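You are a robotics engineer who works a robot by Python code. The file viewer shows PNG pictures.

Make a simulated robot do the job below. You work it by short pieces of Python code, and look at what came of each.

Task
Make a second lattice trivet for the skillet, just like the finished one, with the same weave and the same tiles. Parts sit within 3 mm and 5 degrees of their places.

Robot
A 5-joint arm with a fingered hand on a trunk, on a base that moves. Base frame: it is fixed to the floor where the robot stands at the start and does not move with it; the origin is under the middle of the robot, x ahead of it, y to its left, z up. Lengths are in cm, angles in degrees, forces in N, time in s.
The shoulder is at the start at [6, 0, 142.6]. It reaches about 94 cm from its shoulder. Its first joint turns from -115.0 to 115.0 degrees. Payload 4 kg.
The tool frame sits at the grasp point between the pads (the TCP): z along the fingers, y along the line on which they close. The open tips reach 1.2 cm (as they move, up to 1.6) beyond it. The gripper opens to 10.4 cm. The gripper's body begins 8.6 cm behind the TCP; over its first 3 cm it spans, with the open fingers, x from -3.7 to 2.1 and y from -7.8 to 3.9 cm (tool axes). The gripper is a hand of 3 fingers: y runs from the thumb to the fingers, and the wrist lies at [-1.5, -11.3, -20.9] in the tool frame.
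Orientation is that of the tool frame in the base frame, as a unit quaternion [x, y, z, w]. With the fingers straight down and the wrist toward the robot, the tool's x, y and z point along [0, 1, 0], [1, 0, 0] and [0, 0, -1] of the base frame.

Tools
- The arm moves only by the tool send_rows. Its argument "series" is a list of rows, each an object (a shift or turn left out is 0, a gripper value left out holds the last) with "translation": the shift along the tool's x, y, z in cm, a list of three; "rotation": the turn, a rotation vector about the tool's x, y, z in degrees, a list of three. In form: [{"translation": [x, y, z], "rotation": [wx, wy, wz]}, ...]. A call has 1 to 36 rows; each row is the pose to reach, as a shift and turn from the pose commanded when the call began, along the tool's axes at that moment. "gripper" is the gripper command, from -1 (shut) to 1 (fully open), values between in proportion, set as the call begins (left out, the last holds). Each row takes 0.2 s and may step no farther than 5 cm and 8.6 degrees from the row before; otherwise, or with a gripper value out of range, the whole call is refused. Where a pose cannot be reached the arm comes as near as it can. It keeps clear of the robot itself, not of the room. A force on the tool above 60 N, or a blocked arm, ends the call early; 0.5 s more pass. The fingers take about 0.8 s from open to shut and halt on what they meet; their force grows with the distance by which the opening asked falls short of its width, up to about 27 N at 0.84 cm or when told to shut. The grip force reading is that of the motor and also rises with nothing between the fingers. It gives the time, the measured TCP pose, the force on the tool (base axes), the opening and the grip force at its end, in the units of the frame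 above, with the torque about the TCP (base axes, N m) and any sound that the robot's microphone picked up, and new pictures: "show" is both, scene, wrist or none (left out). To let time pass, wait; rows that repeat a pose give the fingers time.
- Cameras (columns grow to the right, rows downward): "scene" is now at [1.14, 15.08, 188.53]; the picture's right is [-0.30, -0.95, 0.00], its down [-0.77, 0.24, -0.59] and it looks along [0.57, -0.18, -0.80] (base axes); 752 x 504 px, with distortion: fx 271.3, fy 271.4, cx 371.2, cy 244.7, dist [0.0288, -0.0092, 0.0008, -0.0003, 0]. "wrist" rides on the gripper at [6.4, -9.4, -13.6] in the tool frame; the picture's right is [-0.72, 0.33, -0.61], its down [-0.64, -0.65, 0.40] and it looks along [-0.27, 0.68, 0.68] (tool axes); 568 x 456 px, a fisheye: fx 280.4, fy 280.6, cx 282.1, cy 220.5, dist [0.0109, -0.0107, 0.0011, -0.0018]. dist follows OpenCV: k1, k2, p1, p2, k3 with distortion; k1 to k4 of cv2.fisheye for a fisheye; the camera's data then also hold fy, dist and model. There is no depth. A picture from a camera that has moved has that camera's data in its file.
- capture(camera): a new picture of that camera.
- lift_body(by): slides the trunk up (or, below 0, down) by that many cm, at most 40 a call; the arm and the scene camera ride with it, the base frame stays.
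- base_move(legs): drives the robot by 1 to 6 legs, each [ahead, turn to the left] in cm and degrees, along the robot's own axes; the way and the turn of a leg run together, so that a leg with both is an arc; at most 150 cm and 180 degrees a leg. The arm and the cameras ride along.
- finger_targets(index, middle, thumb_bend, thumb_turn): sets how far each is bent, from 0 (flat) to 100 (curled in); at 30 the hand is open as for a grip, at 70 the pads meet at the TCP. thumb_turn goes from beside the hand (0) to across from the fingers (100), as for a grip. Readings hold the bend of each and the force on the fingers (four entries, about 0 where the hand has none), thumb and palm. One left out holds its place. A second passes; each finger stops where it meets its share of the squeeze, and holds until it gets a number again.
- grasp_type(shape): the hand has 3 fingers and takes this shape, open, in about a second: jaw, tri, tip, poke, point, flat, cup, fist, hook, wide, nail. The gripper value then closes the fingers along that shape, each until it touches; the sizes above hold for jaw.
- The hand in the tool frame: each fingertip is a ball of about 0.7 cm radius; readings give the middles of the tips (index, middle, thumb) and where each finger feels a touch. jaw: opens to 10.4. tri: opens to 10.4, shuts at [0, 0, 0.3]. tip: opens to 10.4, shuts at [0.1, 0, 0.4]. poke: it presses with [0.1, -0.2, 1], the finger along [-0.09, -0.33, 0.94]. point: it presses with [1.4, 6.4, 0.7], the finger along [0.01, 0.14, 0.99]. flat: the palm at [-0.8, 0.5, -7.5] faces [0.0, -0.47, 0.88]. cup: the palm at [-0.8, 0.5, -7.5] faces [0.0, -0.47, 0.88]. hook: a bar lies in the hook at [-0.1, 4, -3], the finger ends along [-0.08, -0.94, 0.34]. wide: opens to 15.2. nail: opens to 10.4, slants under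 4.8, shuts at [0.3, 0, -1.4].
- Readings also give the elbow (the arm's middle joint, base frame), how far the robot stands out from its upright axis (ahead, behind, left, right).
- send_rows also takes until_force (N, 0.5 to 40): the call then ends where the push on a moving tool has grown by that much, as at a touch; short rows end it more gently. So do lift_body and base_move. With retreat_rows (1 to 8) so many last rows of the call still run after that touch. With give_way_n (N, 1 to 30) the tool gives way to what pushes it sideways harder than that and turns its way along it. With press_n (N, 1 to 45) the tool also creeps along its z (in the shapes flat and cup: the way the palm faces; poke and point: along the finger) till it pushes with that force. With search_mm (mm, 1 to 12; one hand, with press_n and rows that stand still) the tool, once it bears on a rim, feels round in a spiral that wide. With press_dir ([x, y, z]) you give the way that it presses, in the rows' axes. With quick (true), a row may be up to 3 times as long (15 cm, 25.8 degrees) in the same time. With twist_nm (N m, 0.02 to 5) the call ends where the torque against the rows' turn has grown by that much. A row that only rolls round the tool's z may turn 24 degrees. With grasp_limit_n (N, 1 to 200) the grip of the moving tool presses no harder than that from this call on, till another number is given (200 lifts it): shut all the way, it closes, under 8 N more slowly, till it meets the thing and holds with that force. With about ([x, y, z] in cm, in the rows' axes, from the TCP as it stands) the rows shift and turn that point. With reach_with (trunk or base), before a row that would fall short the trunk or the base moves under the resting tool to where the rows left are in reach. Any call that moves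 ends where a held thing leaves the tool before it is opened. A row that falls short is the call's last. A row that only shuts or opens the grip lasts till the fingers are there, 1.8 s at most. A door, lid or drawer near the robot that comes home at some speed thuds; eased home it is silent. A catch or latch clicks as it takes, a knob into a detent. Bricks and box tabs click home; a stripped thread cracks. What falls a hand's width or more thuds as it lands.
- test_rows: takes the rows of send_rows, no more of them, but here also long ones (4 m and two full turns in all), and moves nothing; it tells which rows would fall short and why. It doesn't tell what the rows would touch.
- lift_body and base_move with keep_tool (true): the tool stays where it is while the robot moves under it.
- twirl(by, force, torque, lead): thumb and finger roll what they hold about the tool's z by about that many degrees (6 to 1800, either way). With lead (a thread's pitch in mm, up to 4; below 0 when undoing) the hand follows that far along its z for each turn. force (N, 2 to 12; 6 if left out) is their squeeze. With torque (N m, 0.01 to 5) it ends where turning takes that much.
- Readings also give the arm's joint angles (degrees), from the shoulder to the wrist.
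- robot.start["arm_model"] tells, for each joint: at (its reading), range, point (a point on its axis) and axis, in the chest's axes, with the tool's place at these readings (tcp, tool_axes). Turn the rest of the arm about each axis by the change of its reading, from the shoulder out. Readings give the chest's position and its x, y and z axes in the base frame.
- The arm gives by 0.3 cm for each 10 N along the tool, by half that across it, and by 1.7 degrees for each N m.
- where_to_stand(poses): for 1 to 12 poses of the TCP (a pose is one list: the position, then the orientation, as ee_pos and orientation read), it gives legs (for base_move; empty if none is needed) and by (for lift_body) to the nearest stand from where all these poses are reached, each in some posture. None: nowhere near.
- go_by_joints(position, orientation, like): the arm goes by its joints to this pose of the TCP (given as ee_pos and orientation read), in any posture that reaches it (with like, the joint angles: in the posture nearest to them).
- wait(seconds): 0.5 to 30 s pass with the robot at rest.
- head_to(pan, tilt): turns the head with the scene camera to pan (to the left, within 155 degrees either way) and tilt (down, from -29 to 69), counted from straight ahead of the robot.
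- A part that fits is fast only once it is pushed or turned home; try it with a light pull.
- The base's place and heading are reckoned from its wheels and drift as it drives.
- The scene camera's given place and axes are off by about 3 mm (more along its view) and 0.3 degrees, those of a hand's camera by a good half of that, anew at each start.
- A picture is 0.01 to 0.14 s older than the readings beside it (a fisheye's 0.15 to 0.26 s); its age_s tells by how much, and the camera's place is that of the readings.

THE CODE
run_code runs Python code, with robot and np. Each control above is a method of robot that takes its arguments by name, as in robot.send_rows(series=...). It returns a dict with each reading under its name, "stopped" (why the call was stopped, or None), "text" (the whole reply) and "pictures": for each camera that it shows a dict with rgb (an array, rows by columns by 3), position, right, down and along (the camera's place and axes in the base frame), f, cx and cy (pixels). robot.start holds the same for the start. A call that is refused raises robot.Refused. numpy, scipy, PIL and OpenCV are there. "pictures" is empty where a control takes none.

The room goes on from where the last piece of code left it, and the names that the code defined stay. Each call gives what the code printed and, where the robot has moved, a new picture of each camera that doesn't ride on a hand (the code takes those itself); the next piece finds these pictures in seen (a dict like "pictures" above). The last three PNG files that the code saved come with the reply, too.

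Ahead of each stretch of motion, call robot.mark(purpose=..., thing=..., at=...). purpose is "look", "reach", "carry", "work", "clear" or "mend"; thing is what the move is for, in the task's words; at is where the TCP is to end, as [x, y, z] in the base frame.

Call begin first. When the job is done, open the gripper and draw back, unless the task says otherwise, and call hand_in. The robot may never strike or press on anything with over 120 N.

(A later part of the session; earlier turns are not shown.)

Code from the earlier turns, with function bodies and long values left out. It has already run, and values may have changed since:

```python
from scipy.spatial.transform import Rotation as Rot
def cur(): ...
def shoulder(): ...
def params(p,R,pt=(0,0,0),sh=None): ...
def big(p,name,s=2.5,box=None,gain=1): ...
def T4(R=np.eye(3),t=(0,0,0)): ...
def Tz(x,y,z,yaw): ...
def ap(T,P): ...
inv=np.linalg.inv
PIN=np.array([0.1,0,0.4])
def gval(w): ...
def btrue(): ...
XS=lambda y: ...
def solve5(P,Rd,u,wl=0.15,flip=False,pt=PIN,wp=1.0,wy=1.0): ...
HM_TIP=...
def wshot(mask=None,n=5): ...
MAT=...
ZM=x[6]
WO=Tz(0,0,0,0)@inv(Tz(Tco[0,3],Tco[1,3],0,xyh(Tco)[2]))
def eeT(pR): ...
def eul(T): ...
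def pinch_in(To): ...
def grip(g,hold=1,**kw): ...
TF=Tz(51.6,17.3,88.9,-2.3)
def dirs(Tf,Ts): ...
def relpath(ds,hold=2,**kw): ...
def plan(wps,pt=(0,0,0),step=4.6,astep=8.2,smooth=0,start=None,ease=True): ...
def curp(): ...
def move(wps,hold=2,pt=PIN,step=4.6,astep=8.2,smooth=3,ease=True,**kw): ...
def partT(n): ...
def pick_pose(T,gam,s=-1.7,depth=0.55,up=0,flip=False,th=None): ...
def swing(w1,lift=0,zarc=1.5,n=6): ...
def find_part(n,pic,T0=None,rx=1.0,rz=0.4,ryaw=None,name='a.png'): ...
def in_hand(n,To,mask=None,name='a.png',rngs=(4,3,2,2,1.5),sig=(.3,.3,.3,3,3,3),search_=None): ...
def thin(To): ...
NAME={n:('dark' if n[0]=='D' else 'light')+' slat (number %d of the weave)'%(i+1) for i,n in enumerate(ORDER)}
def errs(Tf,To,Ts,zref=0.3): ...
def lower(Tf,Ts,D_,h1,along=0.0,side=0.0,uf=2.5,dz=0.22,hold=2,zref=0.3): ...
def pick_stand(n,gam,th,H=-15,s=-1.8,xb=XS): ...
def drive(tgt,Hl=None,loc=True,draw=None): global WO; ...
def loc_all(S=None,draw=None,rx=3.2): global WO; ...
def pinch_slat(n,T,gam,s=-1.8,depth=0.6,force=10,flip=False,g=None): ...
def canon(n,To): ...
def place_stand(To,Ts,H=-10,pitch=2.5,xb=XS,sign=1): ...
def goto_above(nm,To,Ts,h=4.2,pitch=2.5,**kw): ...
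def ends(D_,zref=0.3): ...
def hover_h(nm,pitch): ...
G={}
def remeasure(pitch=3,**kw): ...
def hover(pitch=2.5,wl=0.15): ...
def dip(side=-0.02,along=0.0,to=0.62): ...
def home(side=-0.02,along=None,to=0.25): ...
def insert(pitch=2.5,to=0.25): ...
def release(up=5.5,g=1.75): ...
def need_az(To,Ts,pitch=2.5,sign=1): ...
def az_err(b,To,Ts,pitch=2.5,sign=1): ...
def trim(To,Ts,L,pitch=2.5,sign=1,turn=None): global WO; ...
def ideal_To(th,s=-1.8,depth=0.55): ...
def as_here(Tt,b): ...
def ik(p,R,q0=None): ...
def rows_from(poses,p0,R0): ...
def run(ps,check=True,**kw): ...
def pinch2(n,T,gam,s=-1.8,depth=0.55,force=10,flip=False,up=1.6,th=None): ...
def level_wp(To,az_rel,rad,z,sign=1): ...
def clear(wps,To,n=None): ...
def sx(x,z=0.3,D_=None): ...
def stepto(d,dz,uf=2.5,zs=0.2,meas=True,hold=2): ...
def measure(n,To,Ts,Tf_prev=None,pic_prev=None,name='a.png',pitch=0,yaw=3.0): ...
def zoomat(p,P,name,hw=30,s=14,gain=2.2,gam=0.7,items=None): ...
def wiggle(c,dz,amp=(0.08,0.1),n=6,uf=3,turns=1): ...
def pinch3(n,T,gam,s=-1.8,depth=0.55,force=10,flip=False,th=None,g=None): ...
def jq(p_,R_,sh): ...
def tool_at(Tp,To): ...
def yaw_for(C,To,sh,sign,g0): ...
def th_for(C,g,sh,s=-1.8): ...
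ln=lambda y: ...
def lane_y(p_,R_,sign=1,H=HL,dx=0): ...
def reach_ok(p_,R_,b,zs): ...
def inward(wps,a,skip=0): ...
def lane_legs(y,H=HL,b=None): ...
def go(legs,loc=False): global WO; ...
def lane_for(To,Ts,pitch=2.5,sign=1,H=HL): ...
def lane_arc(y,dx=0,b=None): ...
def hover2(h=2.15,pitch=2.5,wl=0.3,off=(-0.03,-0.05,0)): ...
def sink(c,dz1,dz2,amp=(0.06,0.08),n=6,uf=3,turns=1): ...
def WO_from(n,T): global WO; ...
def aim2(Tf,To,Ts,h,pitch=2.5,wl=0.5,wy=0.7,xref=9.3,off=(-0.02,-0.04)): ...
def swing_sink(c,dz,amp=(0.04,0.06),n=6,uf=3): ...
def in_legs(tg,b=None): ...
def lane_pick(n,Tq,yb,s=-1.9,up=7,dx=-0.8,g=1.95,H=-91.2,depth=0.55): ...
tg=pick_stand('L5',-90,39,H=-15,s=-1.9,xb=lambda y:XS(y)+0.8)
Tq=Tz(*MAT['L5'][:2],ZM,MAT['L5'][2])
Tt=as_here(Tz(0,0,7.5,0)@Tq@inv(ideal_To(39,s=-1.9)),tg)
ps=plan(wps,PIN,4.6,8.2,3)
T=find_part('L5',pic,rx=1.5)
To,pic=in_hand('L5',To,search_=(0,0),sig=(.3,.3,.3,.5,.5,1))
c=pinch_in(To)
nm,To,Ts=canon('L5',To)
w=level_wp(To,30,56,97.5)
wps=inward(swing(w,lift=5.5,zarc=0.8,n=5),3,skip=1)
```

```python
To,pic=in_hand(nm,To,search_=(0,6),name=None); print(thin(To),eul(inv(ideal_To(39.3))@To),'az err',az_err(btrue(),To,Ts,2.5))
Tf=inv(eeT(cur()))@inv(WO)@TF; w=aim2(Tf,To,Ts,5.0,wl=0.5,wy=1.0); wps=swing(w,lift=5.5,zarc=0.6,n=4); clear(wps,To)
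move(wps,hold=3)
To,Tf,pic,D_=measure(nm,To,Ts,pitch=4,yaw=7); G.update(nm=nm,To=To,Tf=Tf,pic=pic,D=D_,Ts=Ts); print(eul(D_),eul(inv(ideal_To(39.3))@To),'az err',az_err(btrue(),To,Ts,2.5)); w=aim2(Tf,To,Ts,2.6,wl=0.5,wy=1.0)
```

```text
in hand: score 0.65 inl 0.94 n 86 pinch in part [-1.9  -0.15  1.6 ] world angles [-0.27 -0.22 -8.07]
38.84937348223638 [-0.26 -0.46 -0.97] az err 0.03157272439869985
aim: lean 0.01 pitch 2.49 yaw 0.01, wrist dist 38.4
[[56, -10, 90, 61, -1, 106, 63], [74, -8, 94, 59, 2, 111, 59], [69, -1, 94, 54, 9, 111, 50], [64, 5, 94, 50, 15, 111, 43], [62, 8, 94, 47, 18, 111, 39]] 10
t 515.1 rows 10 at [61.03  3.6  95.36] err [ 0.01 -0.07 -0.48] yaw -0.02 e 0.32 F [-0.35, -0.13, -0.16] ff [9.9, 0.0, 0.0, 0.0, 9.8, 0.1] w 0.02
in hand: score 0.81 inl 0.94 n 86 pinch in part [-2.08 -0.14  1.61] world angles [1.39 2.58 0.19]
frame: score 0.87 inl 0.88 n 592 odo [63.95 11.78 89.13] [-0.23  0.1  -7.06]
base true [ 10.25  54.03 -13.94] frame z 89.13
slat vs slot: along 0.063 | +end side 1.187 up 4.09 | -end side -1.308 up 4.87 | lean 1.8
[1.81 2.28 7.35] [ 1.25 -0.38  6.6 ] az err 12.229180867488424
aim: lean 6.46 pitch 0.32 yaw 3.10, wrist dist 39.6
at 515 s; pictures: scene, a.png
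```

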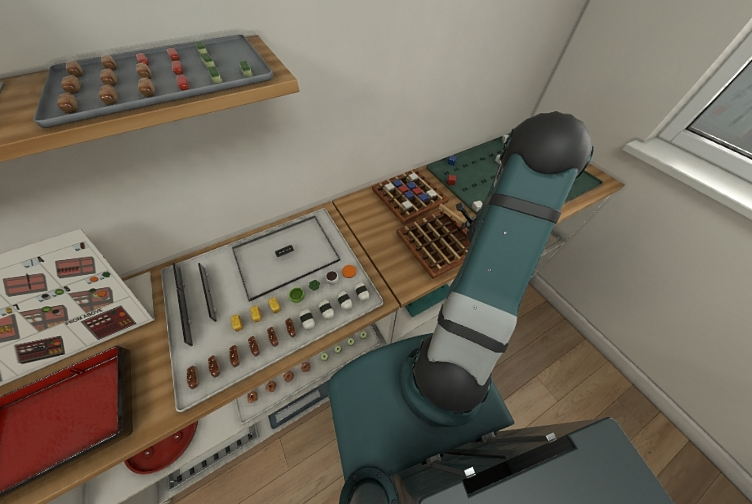

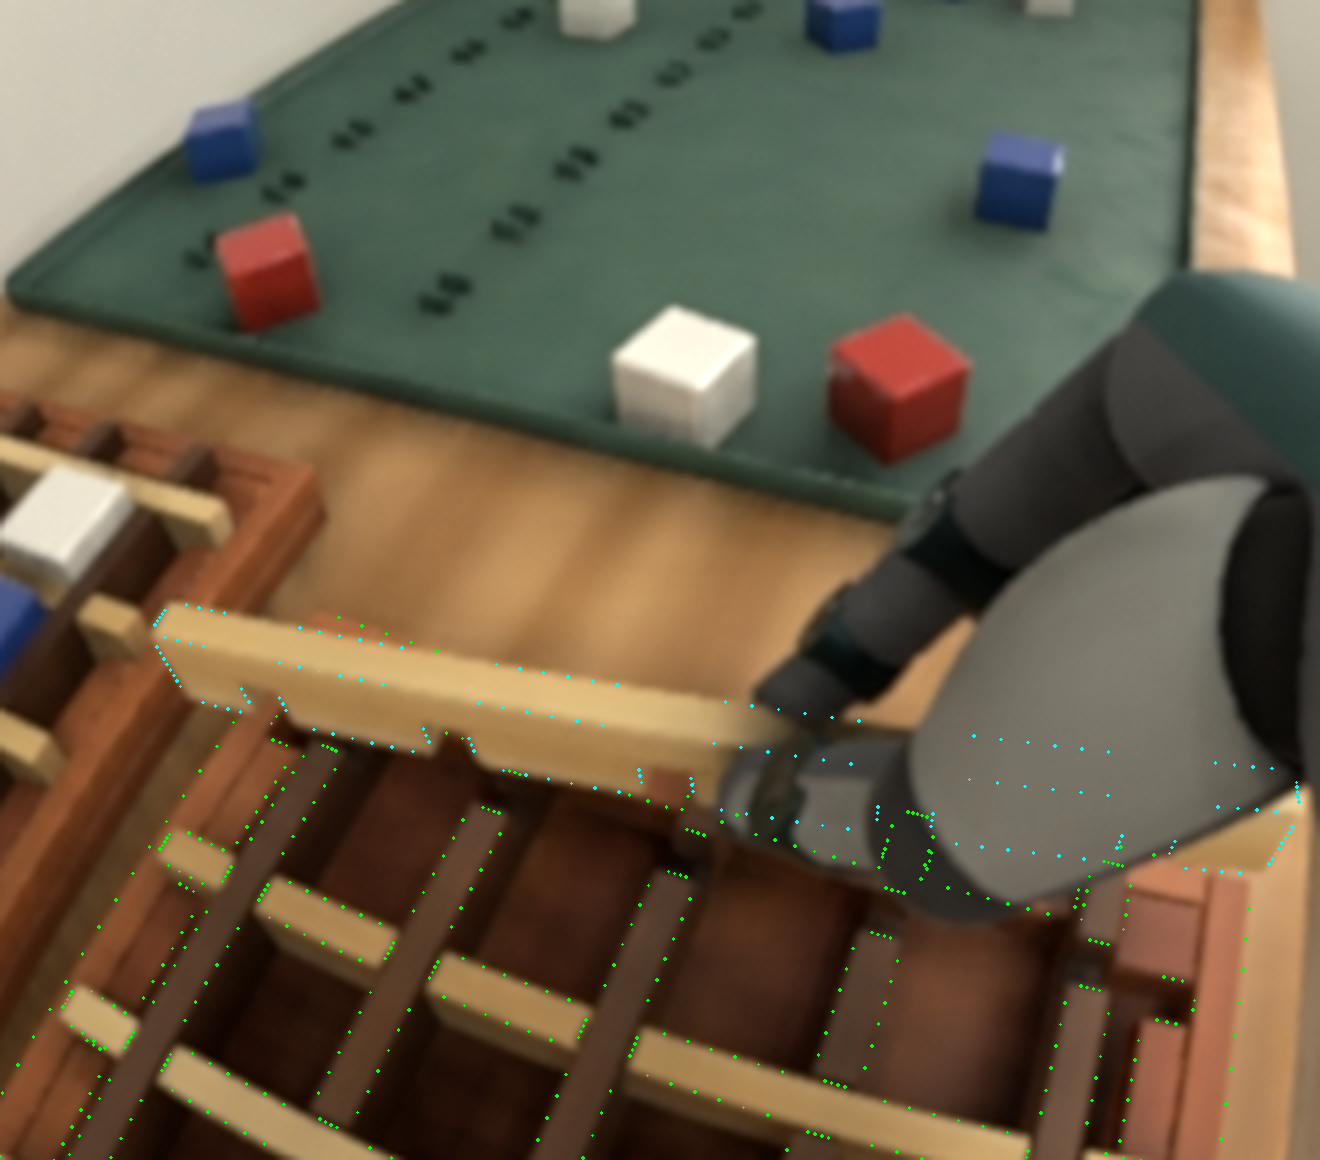

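```python
BOX=(60,150,410,380)
w=aim2(Tf,To,Ts,2.9,pitch=-2.4,wl=0.5,wy=0.7,xref=-9.3,off=(0.02,-0.08)); robot.mark(purpose='carry',thing=NAME[nm],at=list(w[0]-[0,0,2.4]))
move([w],hold=3,step=0.8,astep=2.2); remeasure(yaw=8); print(eul(G['D']),eul(inv(ideal_To(39.3))@G['To']),[np.round(sx(x),2) for x in (9.76,0,-8.02,-9.76)])
```

```text
aim: lean 2.89 pitch -3.41 yaw 3.20, wrist dist 37.7
t 517.2 rows 7 at [60.89  4.26 93.61] err [-0.01  0.05  0.05] yaw 0.07 e -0.18 F [0.09, -0.16, -0.21] ff [10.3, 0.0, 0.1, 0.0, 10.4, 0.0] w 0.03
in hand: score 0.80 inl 0.98 n 87 pinch in part [-2.1  -0.19  1.48] world angles [ 5.6  -2.77 -7.41]
frame: score 0.82 inl 0.83 n 586 odo [63.97 11.74 89.22] [-0.03 -0.19 -7.11]
slat vs slot: along 0.054 | +end side 0.464 up 3.47 | -end side 0.565 up 2.60 | lean 6.0
[ 6.01 -2.56 -0.3 ] [4.4  0.04 3.11] [array([0.46, 3.47]), array([0.51, 3.04]), array([0.56, 2.68]), array([0.56, 2.6 ])]
at 517 s; pictures: scene, a.png
```

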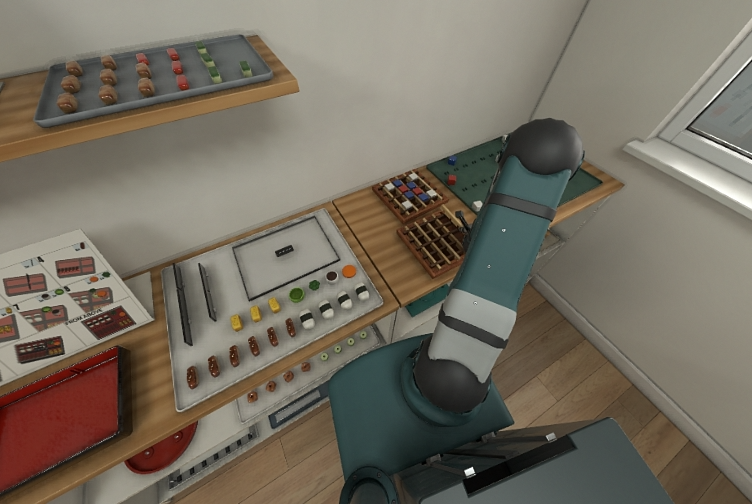

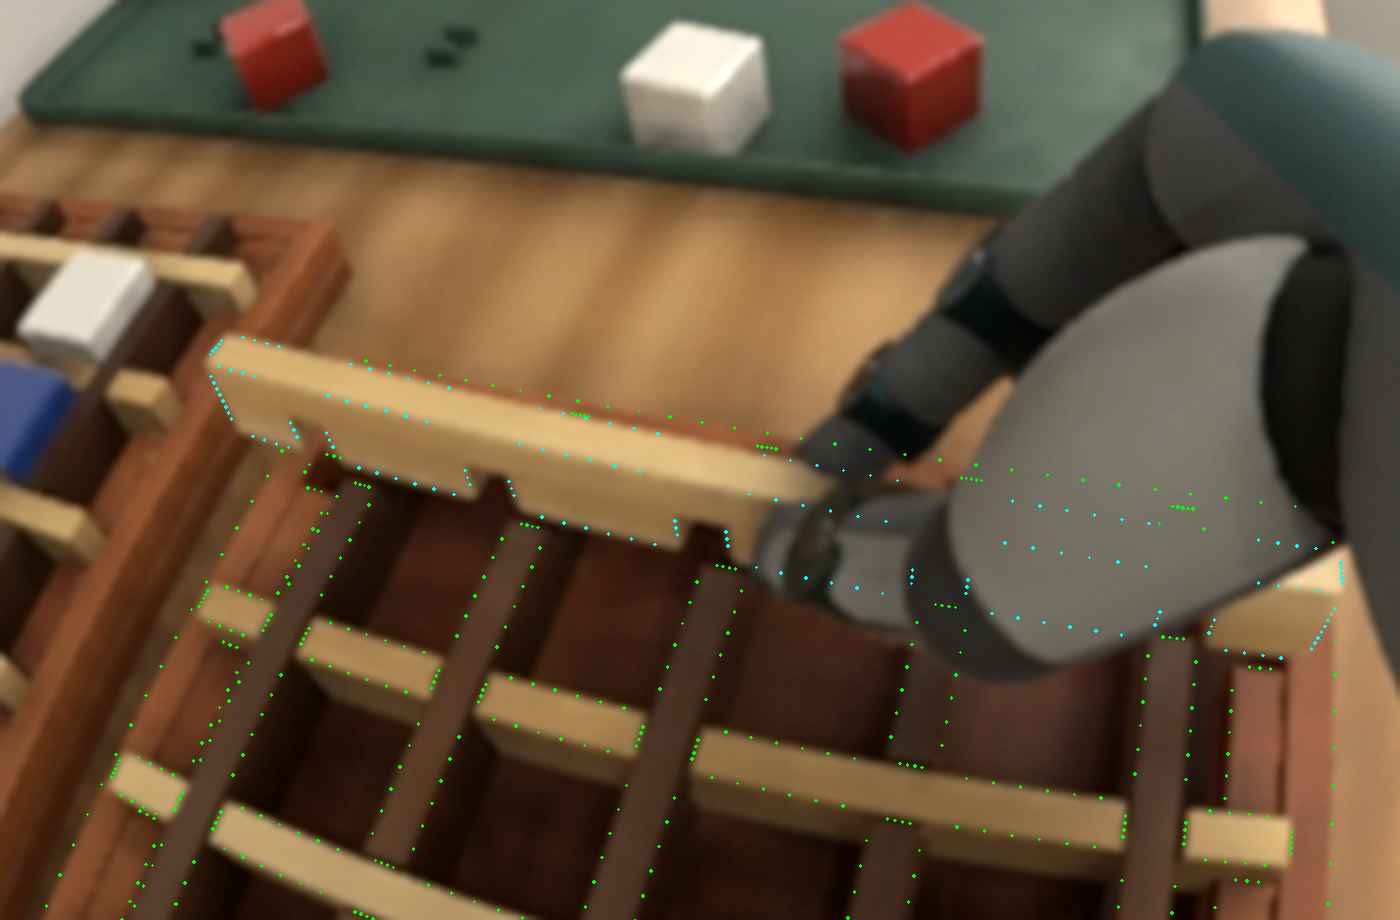

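```python
w=aim2(G['Tf'],G['To'],Ts,2.35,pitch=-2.4,wl=0.45,wy=0.9,xref=-9.3,off=(0.02,-0.08))
move([w],hold=3,step=0.5,astep=1.5,until_force=2.5); remeasure(yaw=6); print(eul(G['D']),eul(inv(ideal_To(39.3))@G['To']),[np.round(sx(x),2) for x in (9.76,0,-8.02,-9.76)])
```

```text
aim: lean 2.04 pitch -2.97 yaw 1.22, wrist dist 37.8
t 519.4 rows 7 at [60.8   3.93 92.96] err [-0.04  0.05  0.03] yaw -0.49 e -0.24 F [0.04, -0.08, -0.64] ff [10.4, 0.1, 0.0, 0.0, 10.4, 0.0] w 0.03
in hand: score 0.82 inl 0.95 n 92 pinch in part [-2.13 -0.15  1.54] world angles [ 2.42 -3.49 -6.4 ]
frame: score 0.83 inl 0.81 n 566 odo [63.91 11.83 89.31] [ 0.1  -0.04 -7.22]
slat vs slot: along 0.129 | +end side 0.170 up 2.84 | -end side -0.125 up 1.64 | lean 2.4
[ 2.37 -3.52  0.87] [ 4.53 -0.18  3.15] [array([0.17, 2.84]), array([0.02, 2.24]), array([-0.1 ,  1.75]), array([-0.13,  1.64])]
at 519 s; pictures: scene, a.png
```

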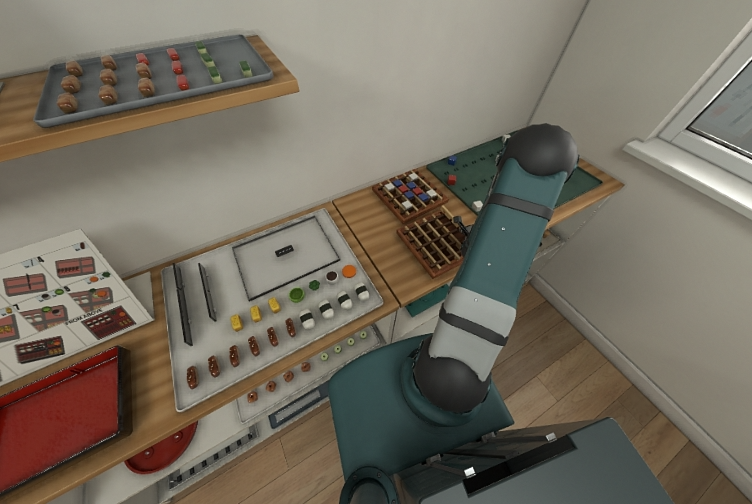

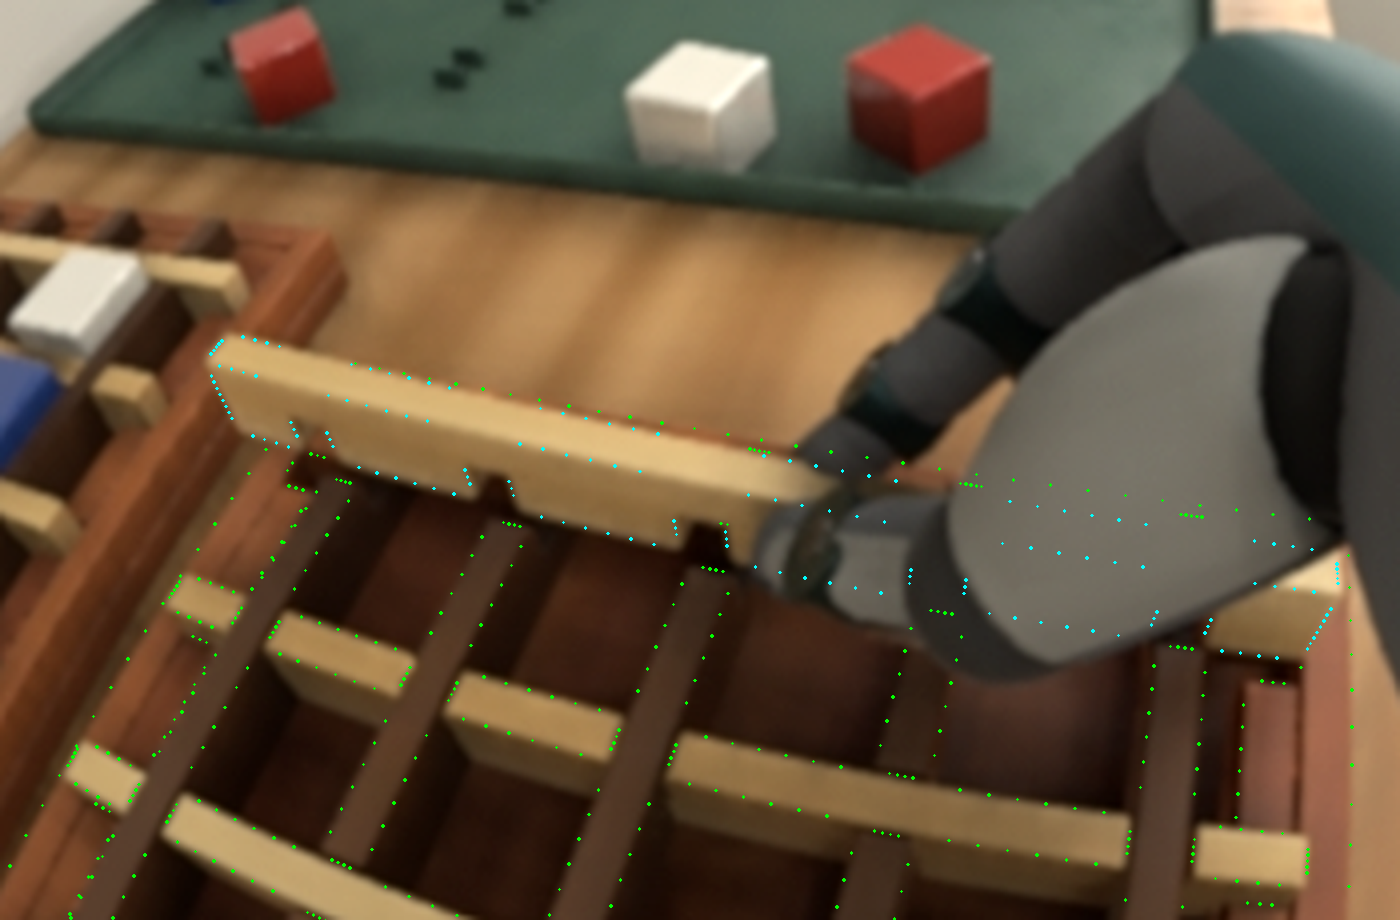

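```python
sink((-0.09,0.03),0.45,0.55,n=6); print(eul(G['D']),[np.round(sx(x),2) for x in (9.76,8.02,4.01,0,-4.01,-8.02,-9.76)])
```

```text
t 521.6 moved [-0.06 -0.1  -0.92] z 92.03 F [-0.37, -0.48, 0.4] ff [10.8, 0.0, 0.1, 0.1, 10.1, 0.1] w 0.03
in hand: score 0.76 inl 0.99 n 89 pinch in part [-2.14 -0.18  1.54] world angles [ 2.09 -2.65 -6.92]
frame: score 0.79 inl 0.79 n 568 odo [63.87 11.68 89.2 ] [ 0.08  0.05 -7.13]
slat vs slot: along 0.060 | +end side 0.109 up 1.88 | -end side 0.043 up 0.97 | lean 2.0
[array([0.11, 1.88]), array([0.09, 1.61]), array([0.06, 1.23]), array([0.05, 1.05])]
[ 1.99 -2.67  0.19] [array([0.11, 1.88]), array([0.1, 1.8]), array([0.09, 1.61]), array([0.08, 1.42]), array([0.06, 1.23]), array([0.05, 1.05]), array([0.04, 0.97])]
at 522 s; pictures: scene, a.png
```

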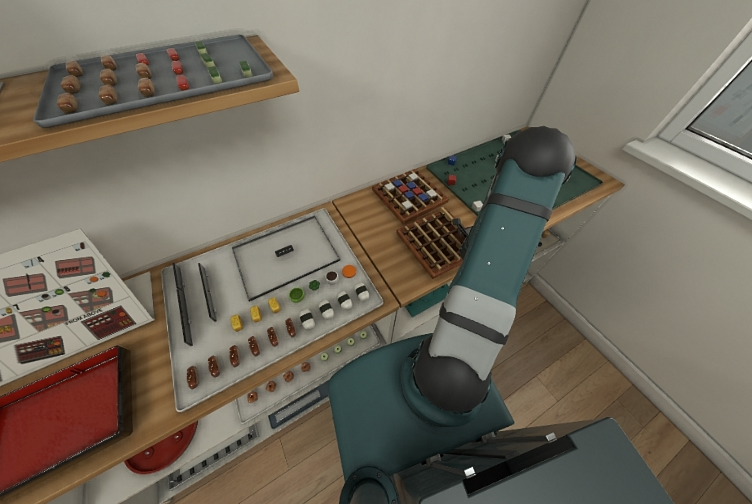

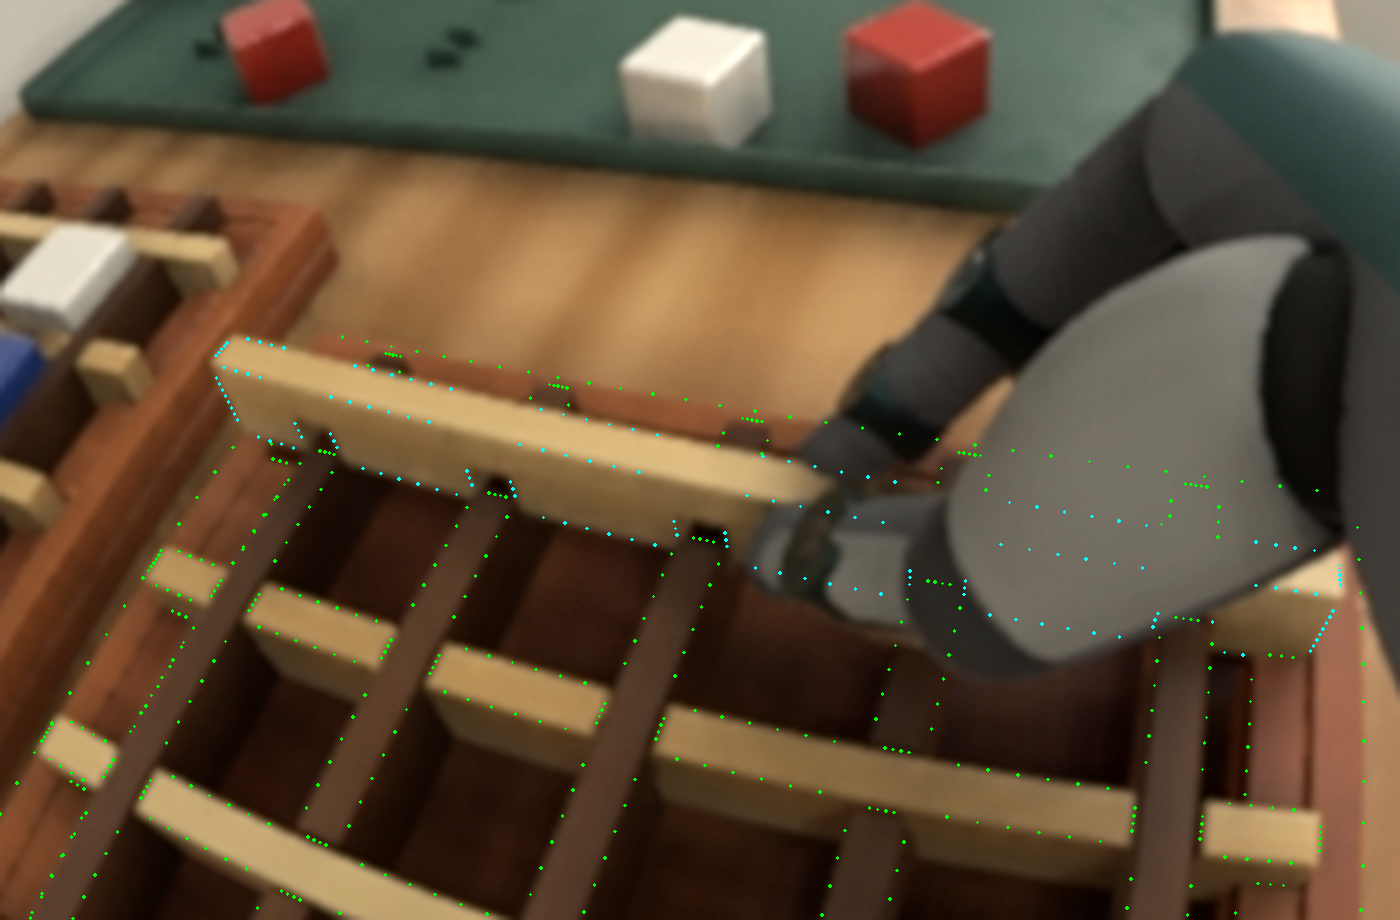

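```python
swing_sink((-0.03,-0.15),0.45,n=6); print(eul(G['D']))
```

```text
t 523.8 moved [-0.05 -0.05 -0.49] z 91.54 F [0.36, -0.06, -0.31] ff [10.0, 0.0, 0.0, 0.0, 9.9, 0.0] w 0.02
in hand: score 0.65 inl 0.97 n 78 pinch in part [-2.1  -0.2   1.53] world angles [ 1.47 -2.42 -6.62]
frame: score 0.79 inl 0.75 n 574 odo [63.83 11.7  89.29] [-0.12 -0.04 -7.08]
slat vs slot: along 0.008 | +end side 0.105 up 1.21 | -end side -0.060 up 0.39 | lean 1.5
[array([0.1 , 1.21]), array([0.09, 1.14]), array([0.06, 0.97]), array([0.02, 0.8 ]), array([-0.01,  0.63]), array([-0.05,  0.46])]
[ 1.52 -2.42  0.48]
at 524 s; pictures: scene, a.png
```

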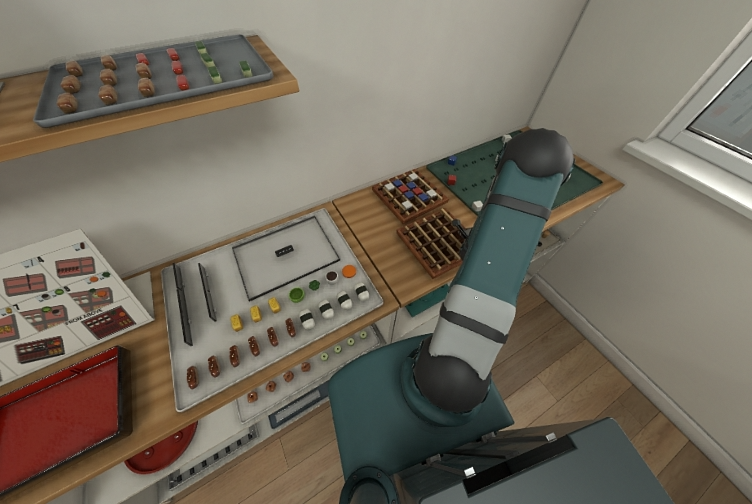

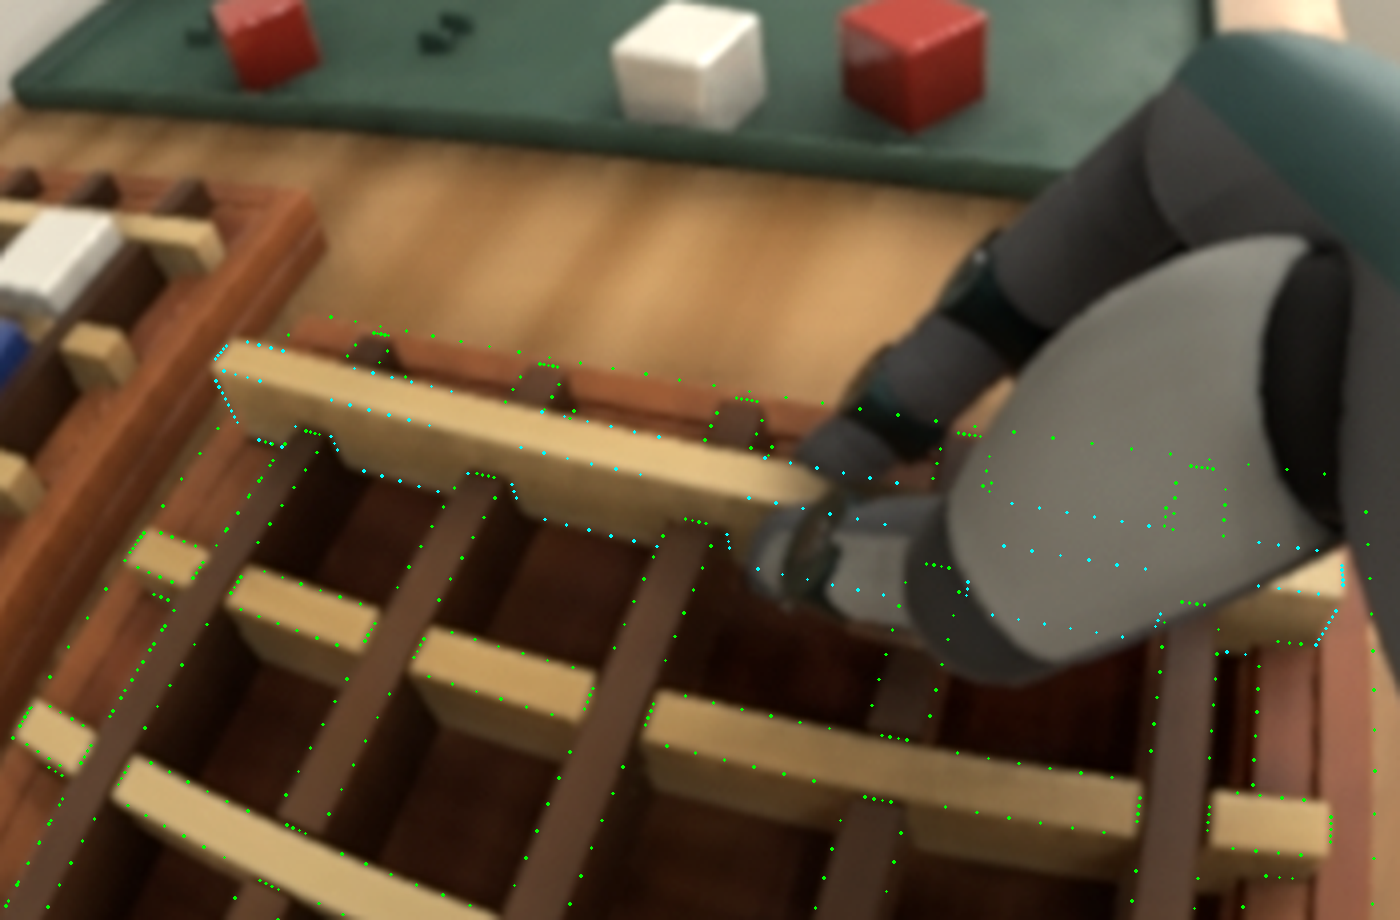

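```python
swing_sink((0.0,-0.08),0.3,n=4,amp=(0.03,0.04),uf=2.5); print(eul(G['D']))
```

```text
t 525.6 moved [ 0.   -0.09 -0.48] z 91.06 F [0.04, -0.01, 0.0] ff [10.1, 0.1, 0.1, 0.1, 10.1, 0.0] w 0.02
in hand: score 0.61 inl 0.93 n 76 pinch in part [-2.04 -0.35  1.35] world angles [ 1.25 -1.77 -7.57]
frame: score 0.80 inl 0.75 n 554 odo [63.84 11.66 89.16] [-0.01  0.02 -7.17]
slat vs slot: along -0.038 | +end side 0.005 up 0.92 | -end side 0.120 up 0.30 | lean 1.3
[array([0.  , 0.92]), array([0.01, 0.86]), array([0.04, 0.74]), array([0.06, 0.61]), array([0.09, 0.48]), array([0.11, 0.35])]
[ 1.33 -1.83 -0.34]
at 526 s; pictures: scene, a.png
```

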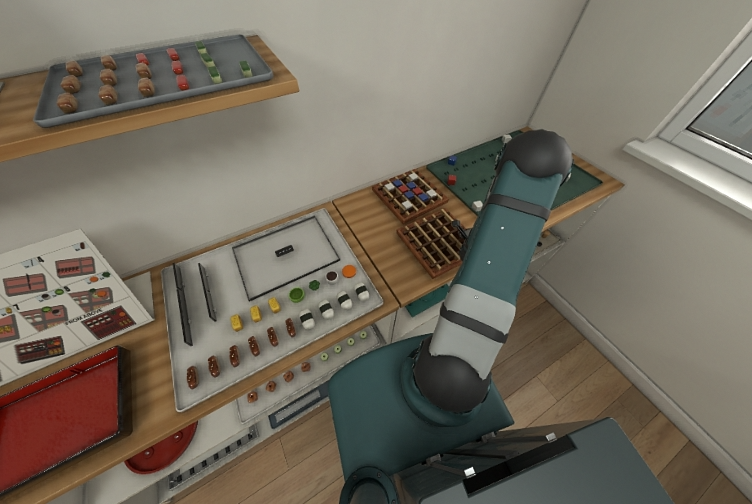

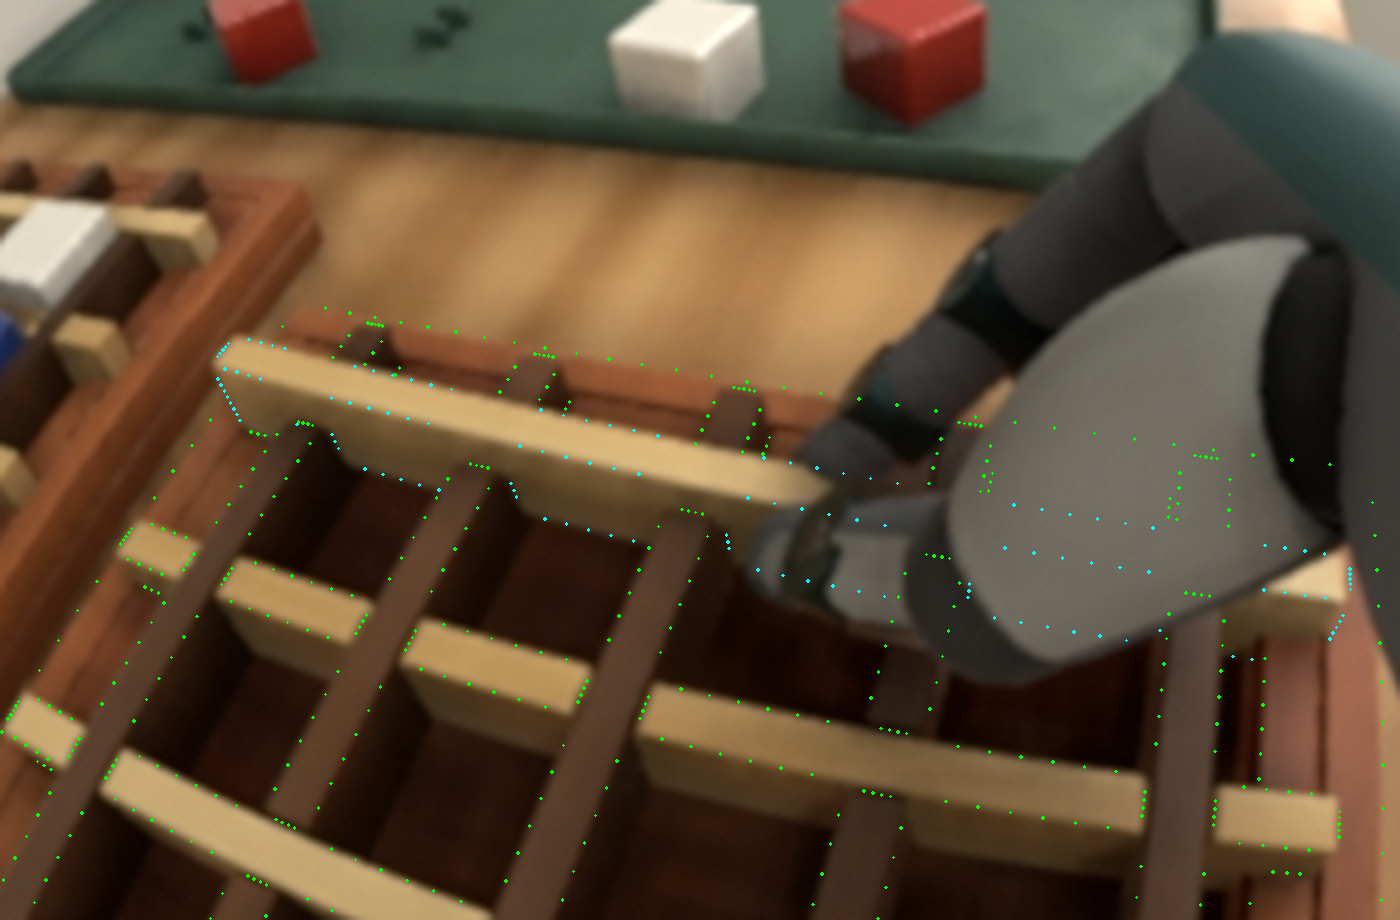

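```python
Rs=dirs(G['Tf'],G['Ts']); p0,R0=curp(); P=p0+R0@PIN
yaw,e,er,d=solve5(P,Rot.from_rotvec(np.radians(1.6)*Rs[:,1]).as_matrix()@R0,Rs[:,0],wl=1,wp=3,wy=0.5); print(er)
move([(P+Rs@np.array([0,-0.03,0.03]),yaw,e)],hold=3,step=0.3,astep=0.7,until_force=2.5); G['To']=G['To']; remeasure(pitch=2); print(eul(G['D']))
```

```text
[ 0.1  -0.02  0.91]
t 527.6 rows 6 at [60.66  3.65 91.09] err [-0.02 -0.   -0.01] yaw -0.06 e 0.29 F [0.52, 0.14, -0.21] ff [9.8, 0.0, 0.0, 0.0, 10.0, 0.0] w 0.02
in hand: score 0.60 inl 0.93 n 71 pinch in part [-2.03 -0.36  1.35] world angles [ 1.28 -1.9  -7.45]
frame: score 0.79 inl 0.76 n 575 odo [63.85 11.65 89.19] [ 0.18 -0.19 -7.19]
slat vs slot: along -0.064 | +end side 0.019 up 0.94 | -end side 0.072 up 0.31 | lean 1.2
[ 1.17 -1.83 -0.16]
at 528 s; pictures: scene, a.png
```

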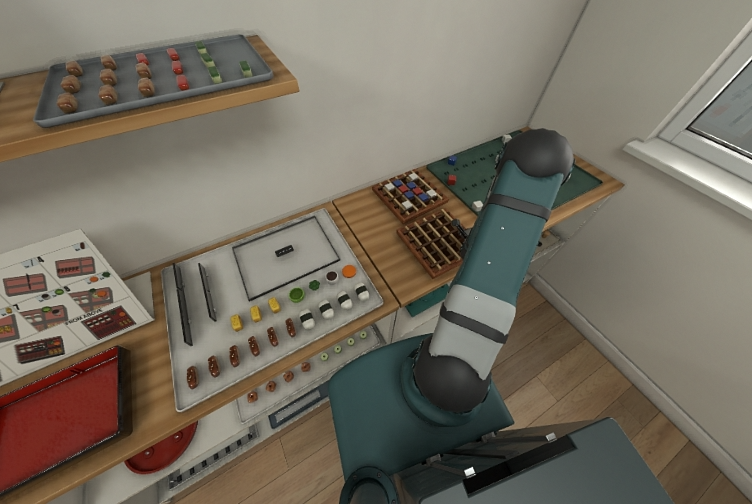

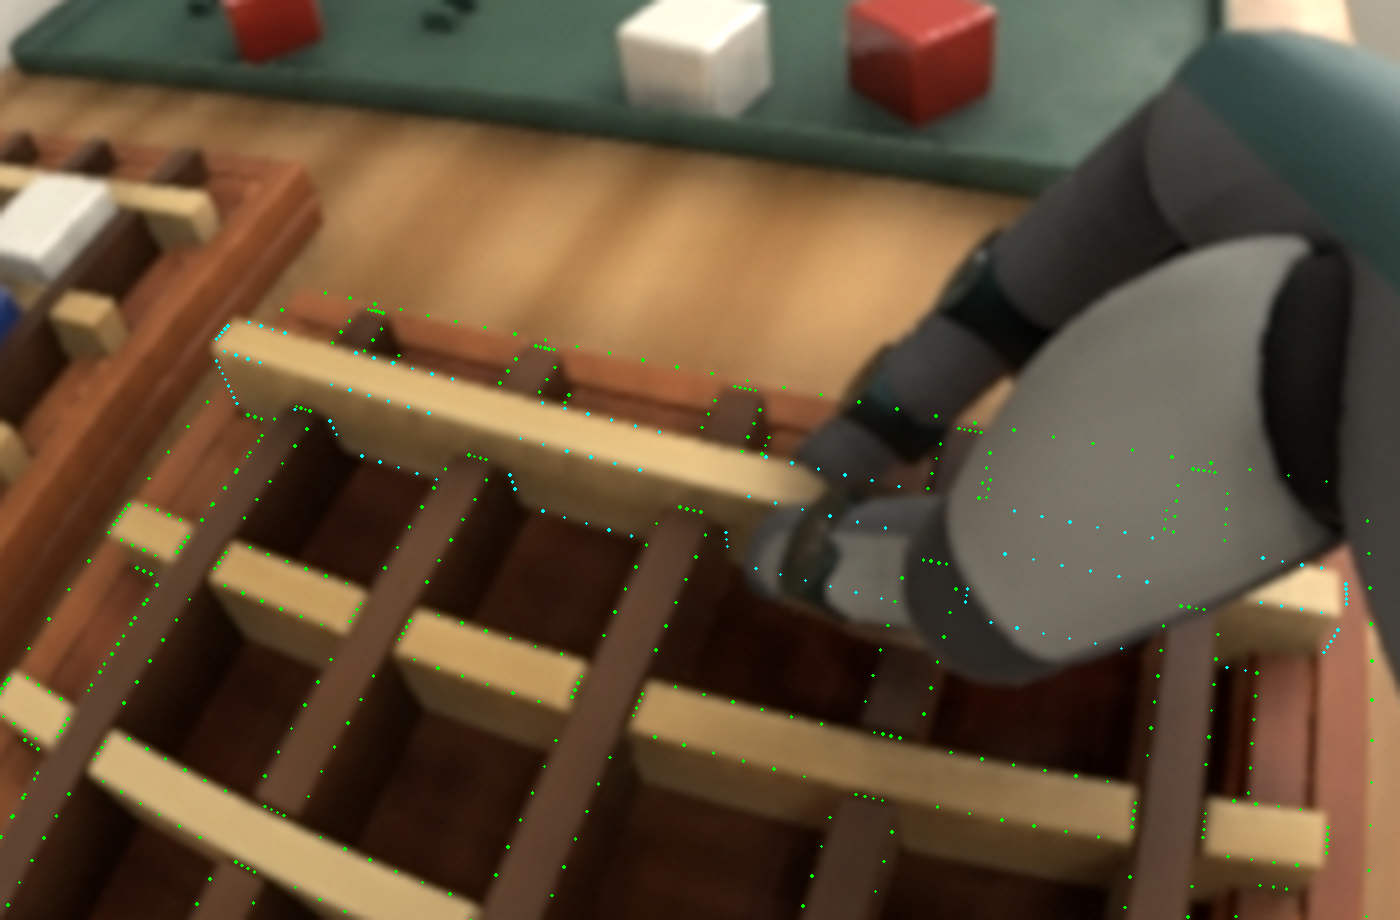

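```python
c=pinch_in(G['To']); G['To']=G['To']@T4(t=c-np.array([-2.1,-0.2,1.53]))
Rs=dirs(G['Tf'],G['Ts']); r=relpath([Rs@np.array(v) for v in [(-0.04,-0.07,0),(-0.02,-0.14,0),(0.03,-0.12,0),(0,-0.1,0)]],hold=3,until_force=3); remeasure(pitch=2.3,yaw=1.5); print(eul(G['D']))
```

```text
STOPPED stopped in row 4: the force on the tool changed by as much as was asked; the commanded pose now lies on the row's line, as far along as the tool got
t 529.0 moved [ 0.14 -0.02  0.27] z 91.36 F [-0.1, 2.1, -0.2] ff [8.9, 0.0, 0.0, 0.0, 11.2, 0.1] w 0.06
in hand: score 0.64 inl 0.96 n 80 pinch in part [-2.02 -0.36  1.43] world angles [ 3.06 -2.66 -7.3 ]
frame: score 0.77 inl 0.76 n 566 odo [63.95 11.72 89.36] [ 0.29 -0.25 -7.05]
slat vs slot: along -0.049 | +end side -0.009 up 1.12 | -end side 0.115 up 0.38 | lean 2.9
[ 2.94 -2.19 -0.37]
at 529 s; pictures: scene, a.png
```

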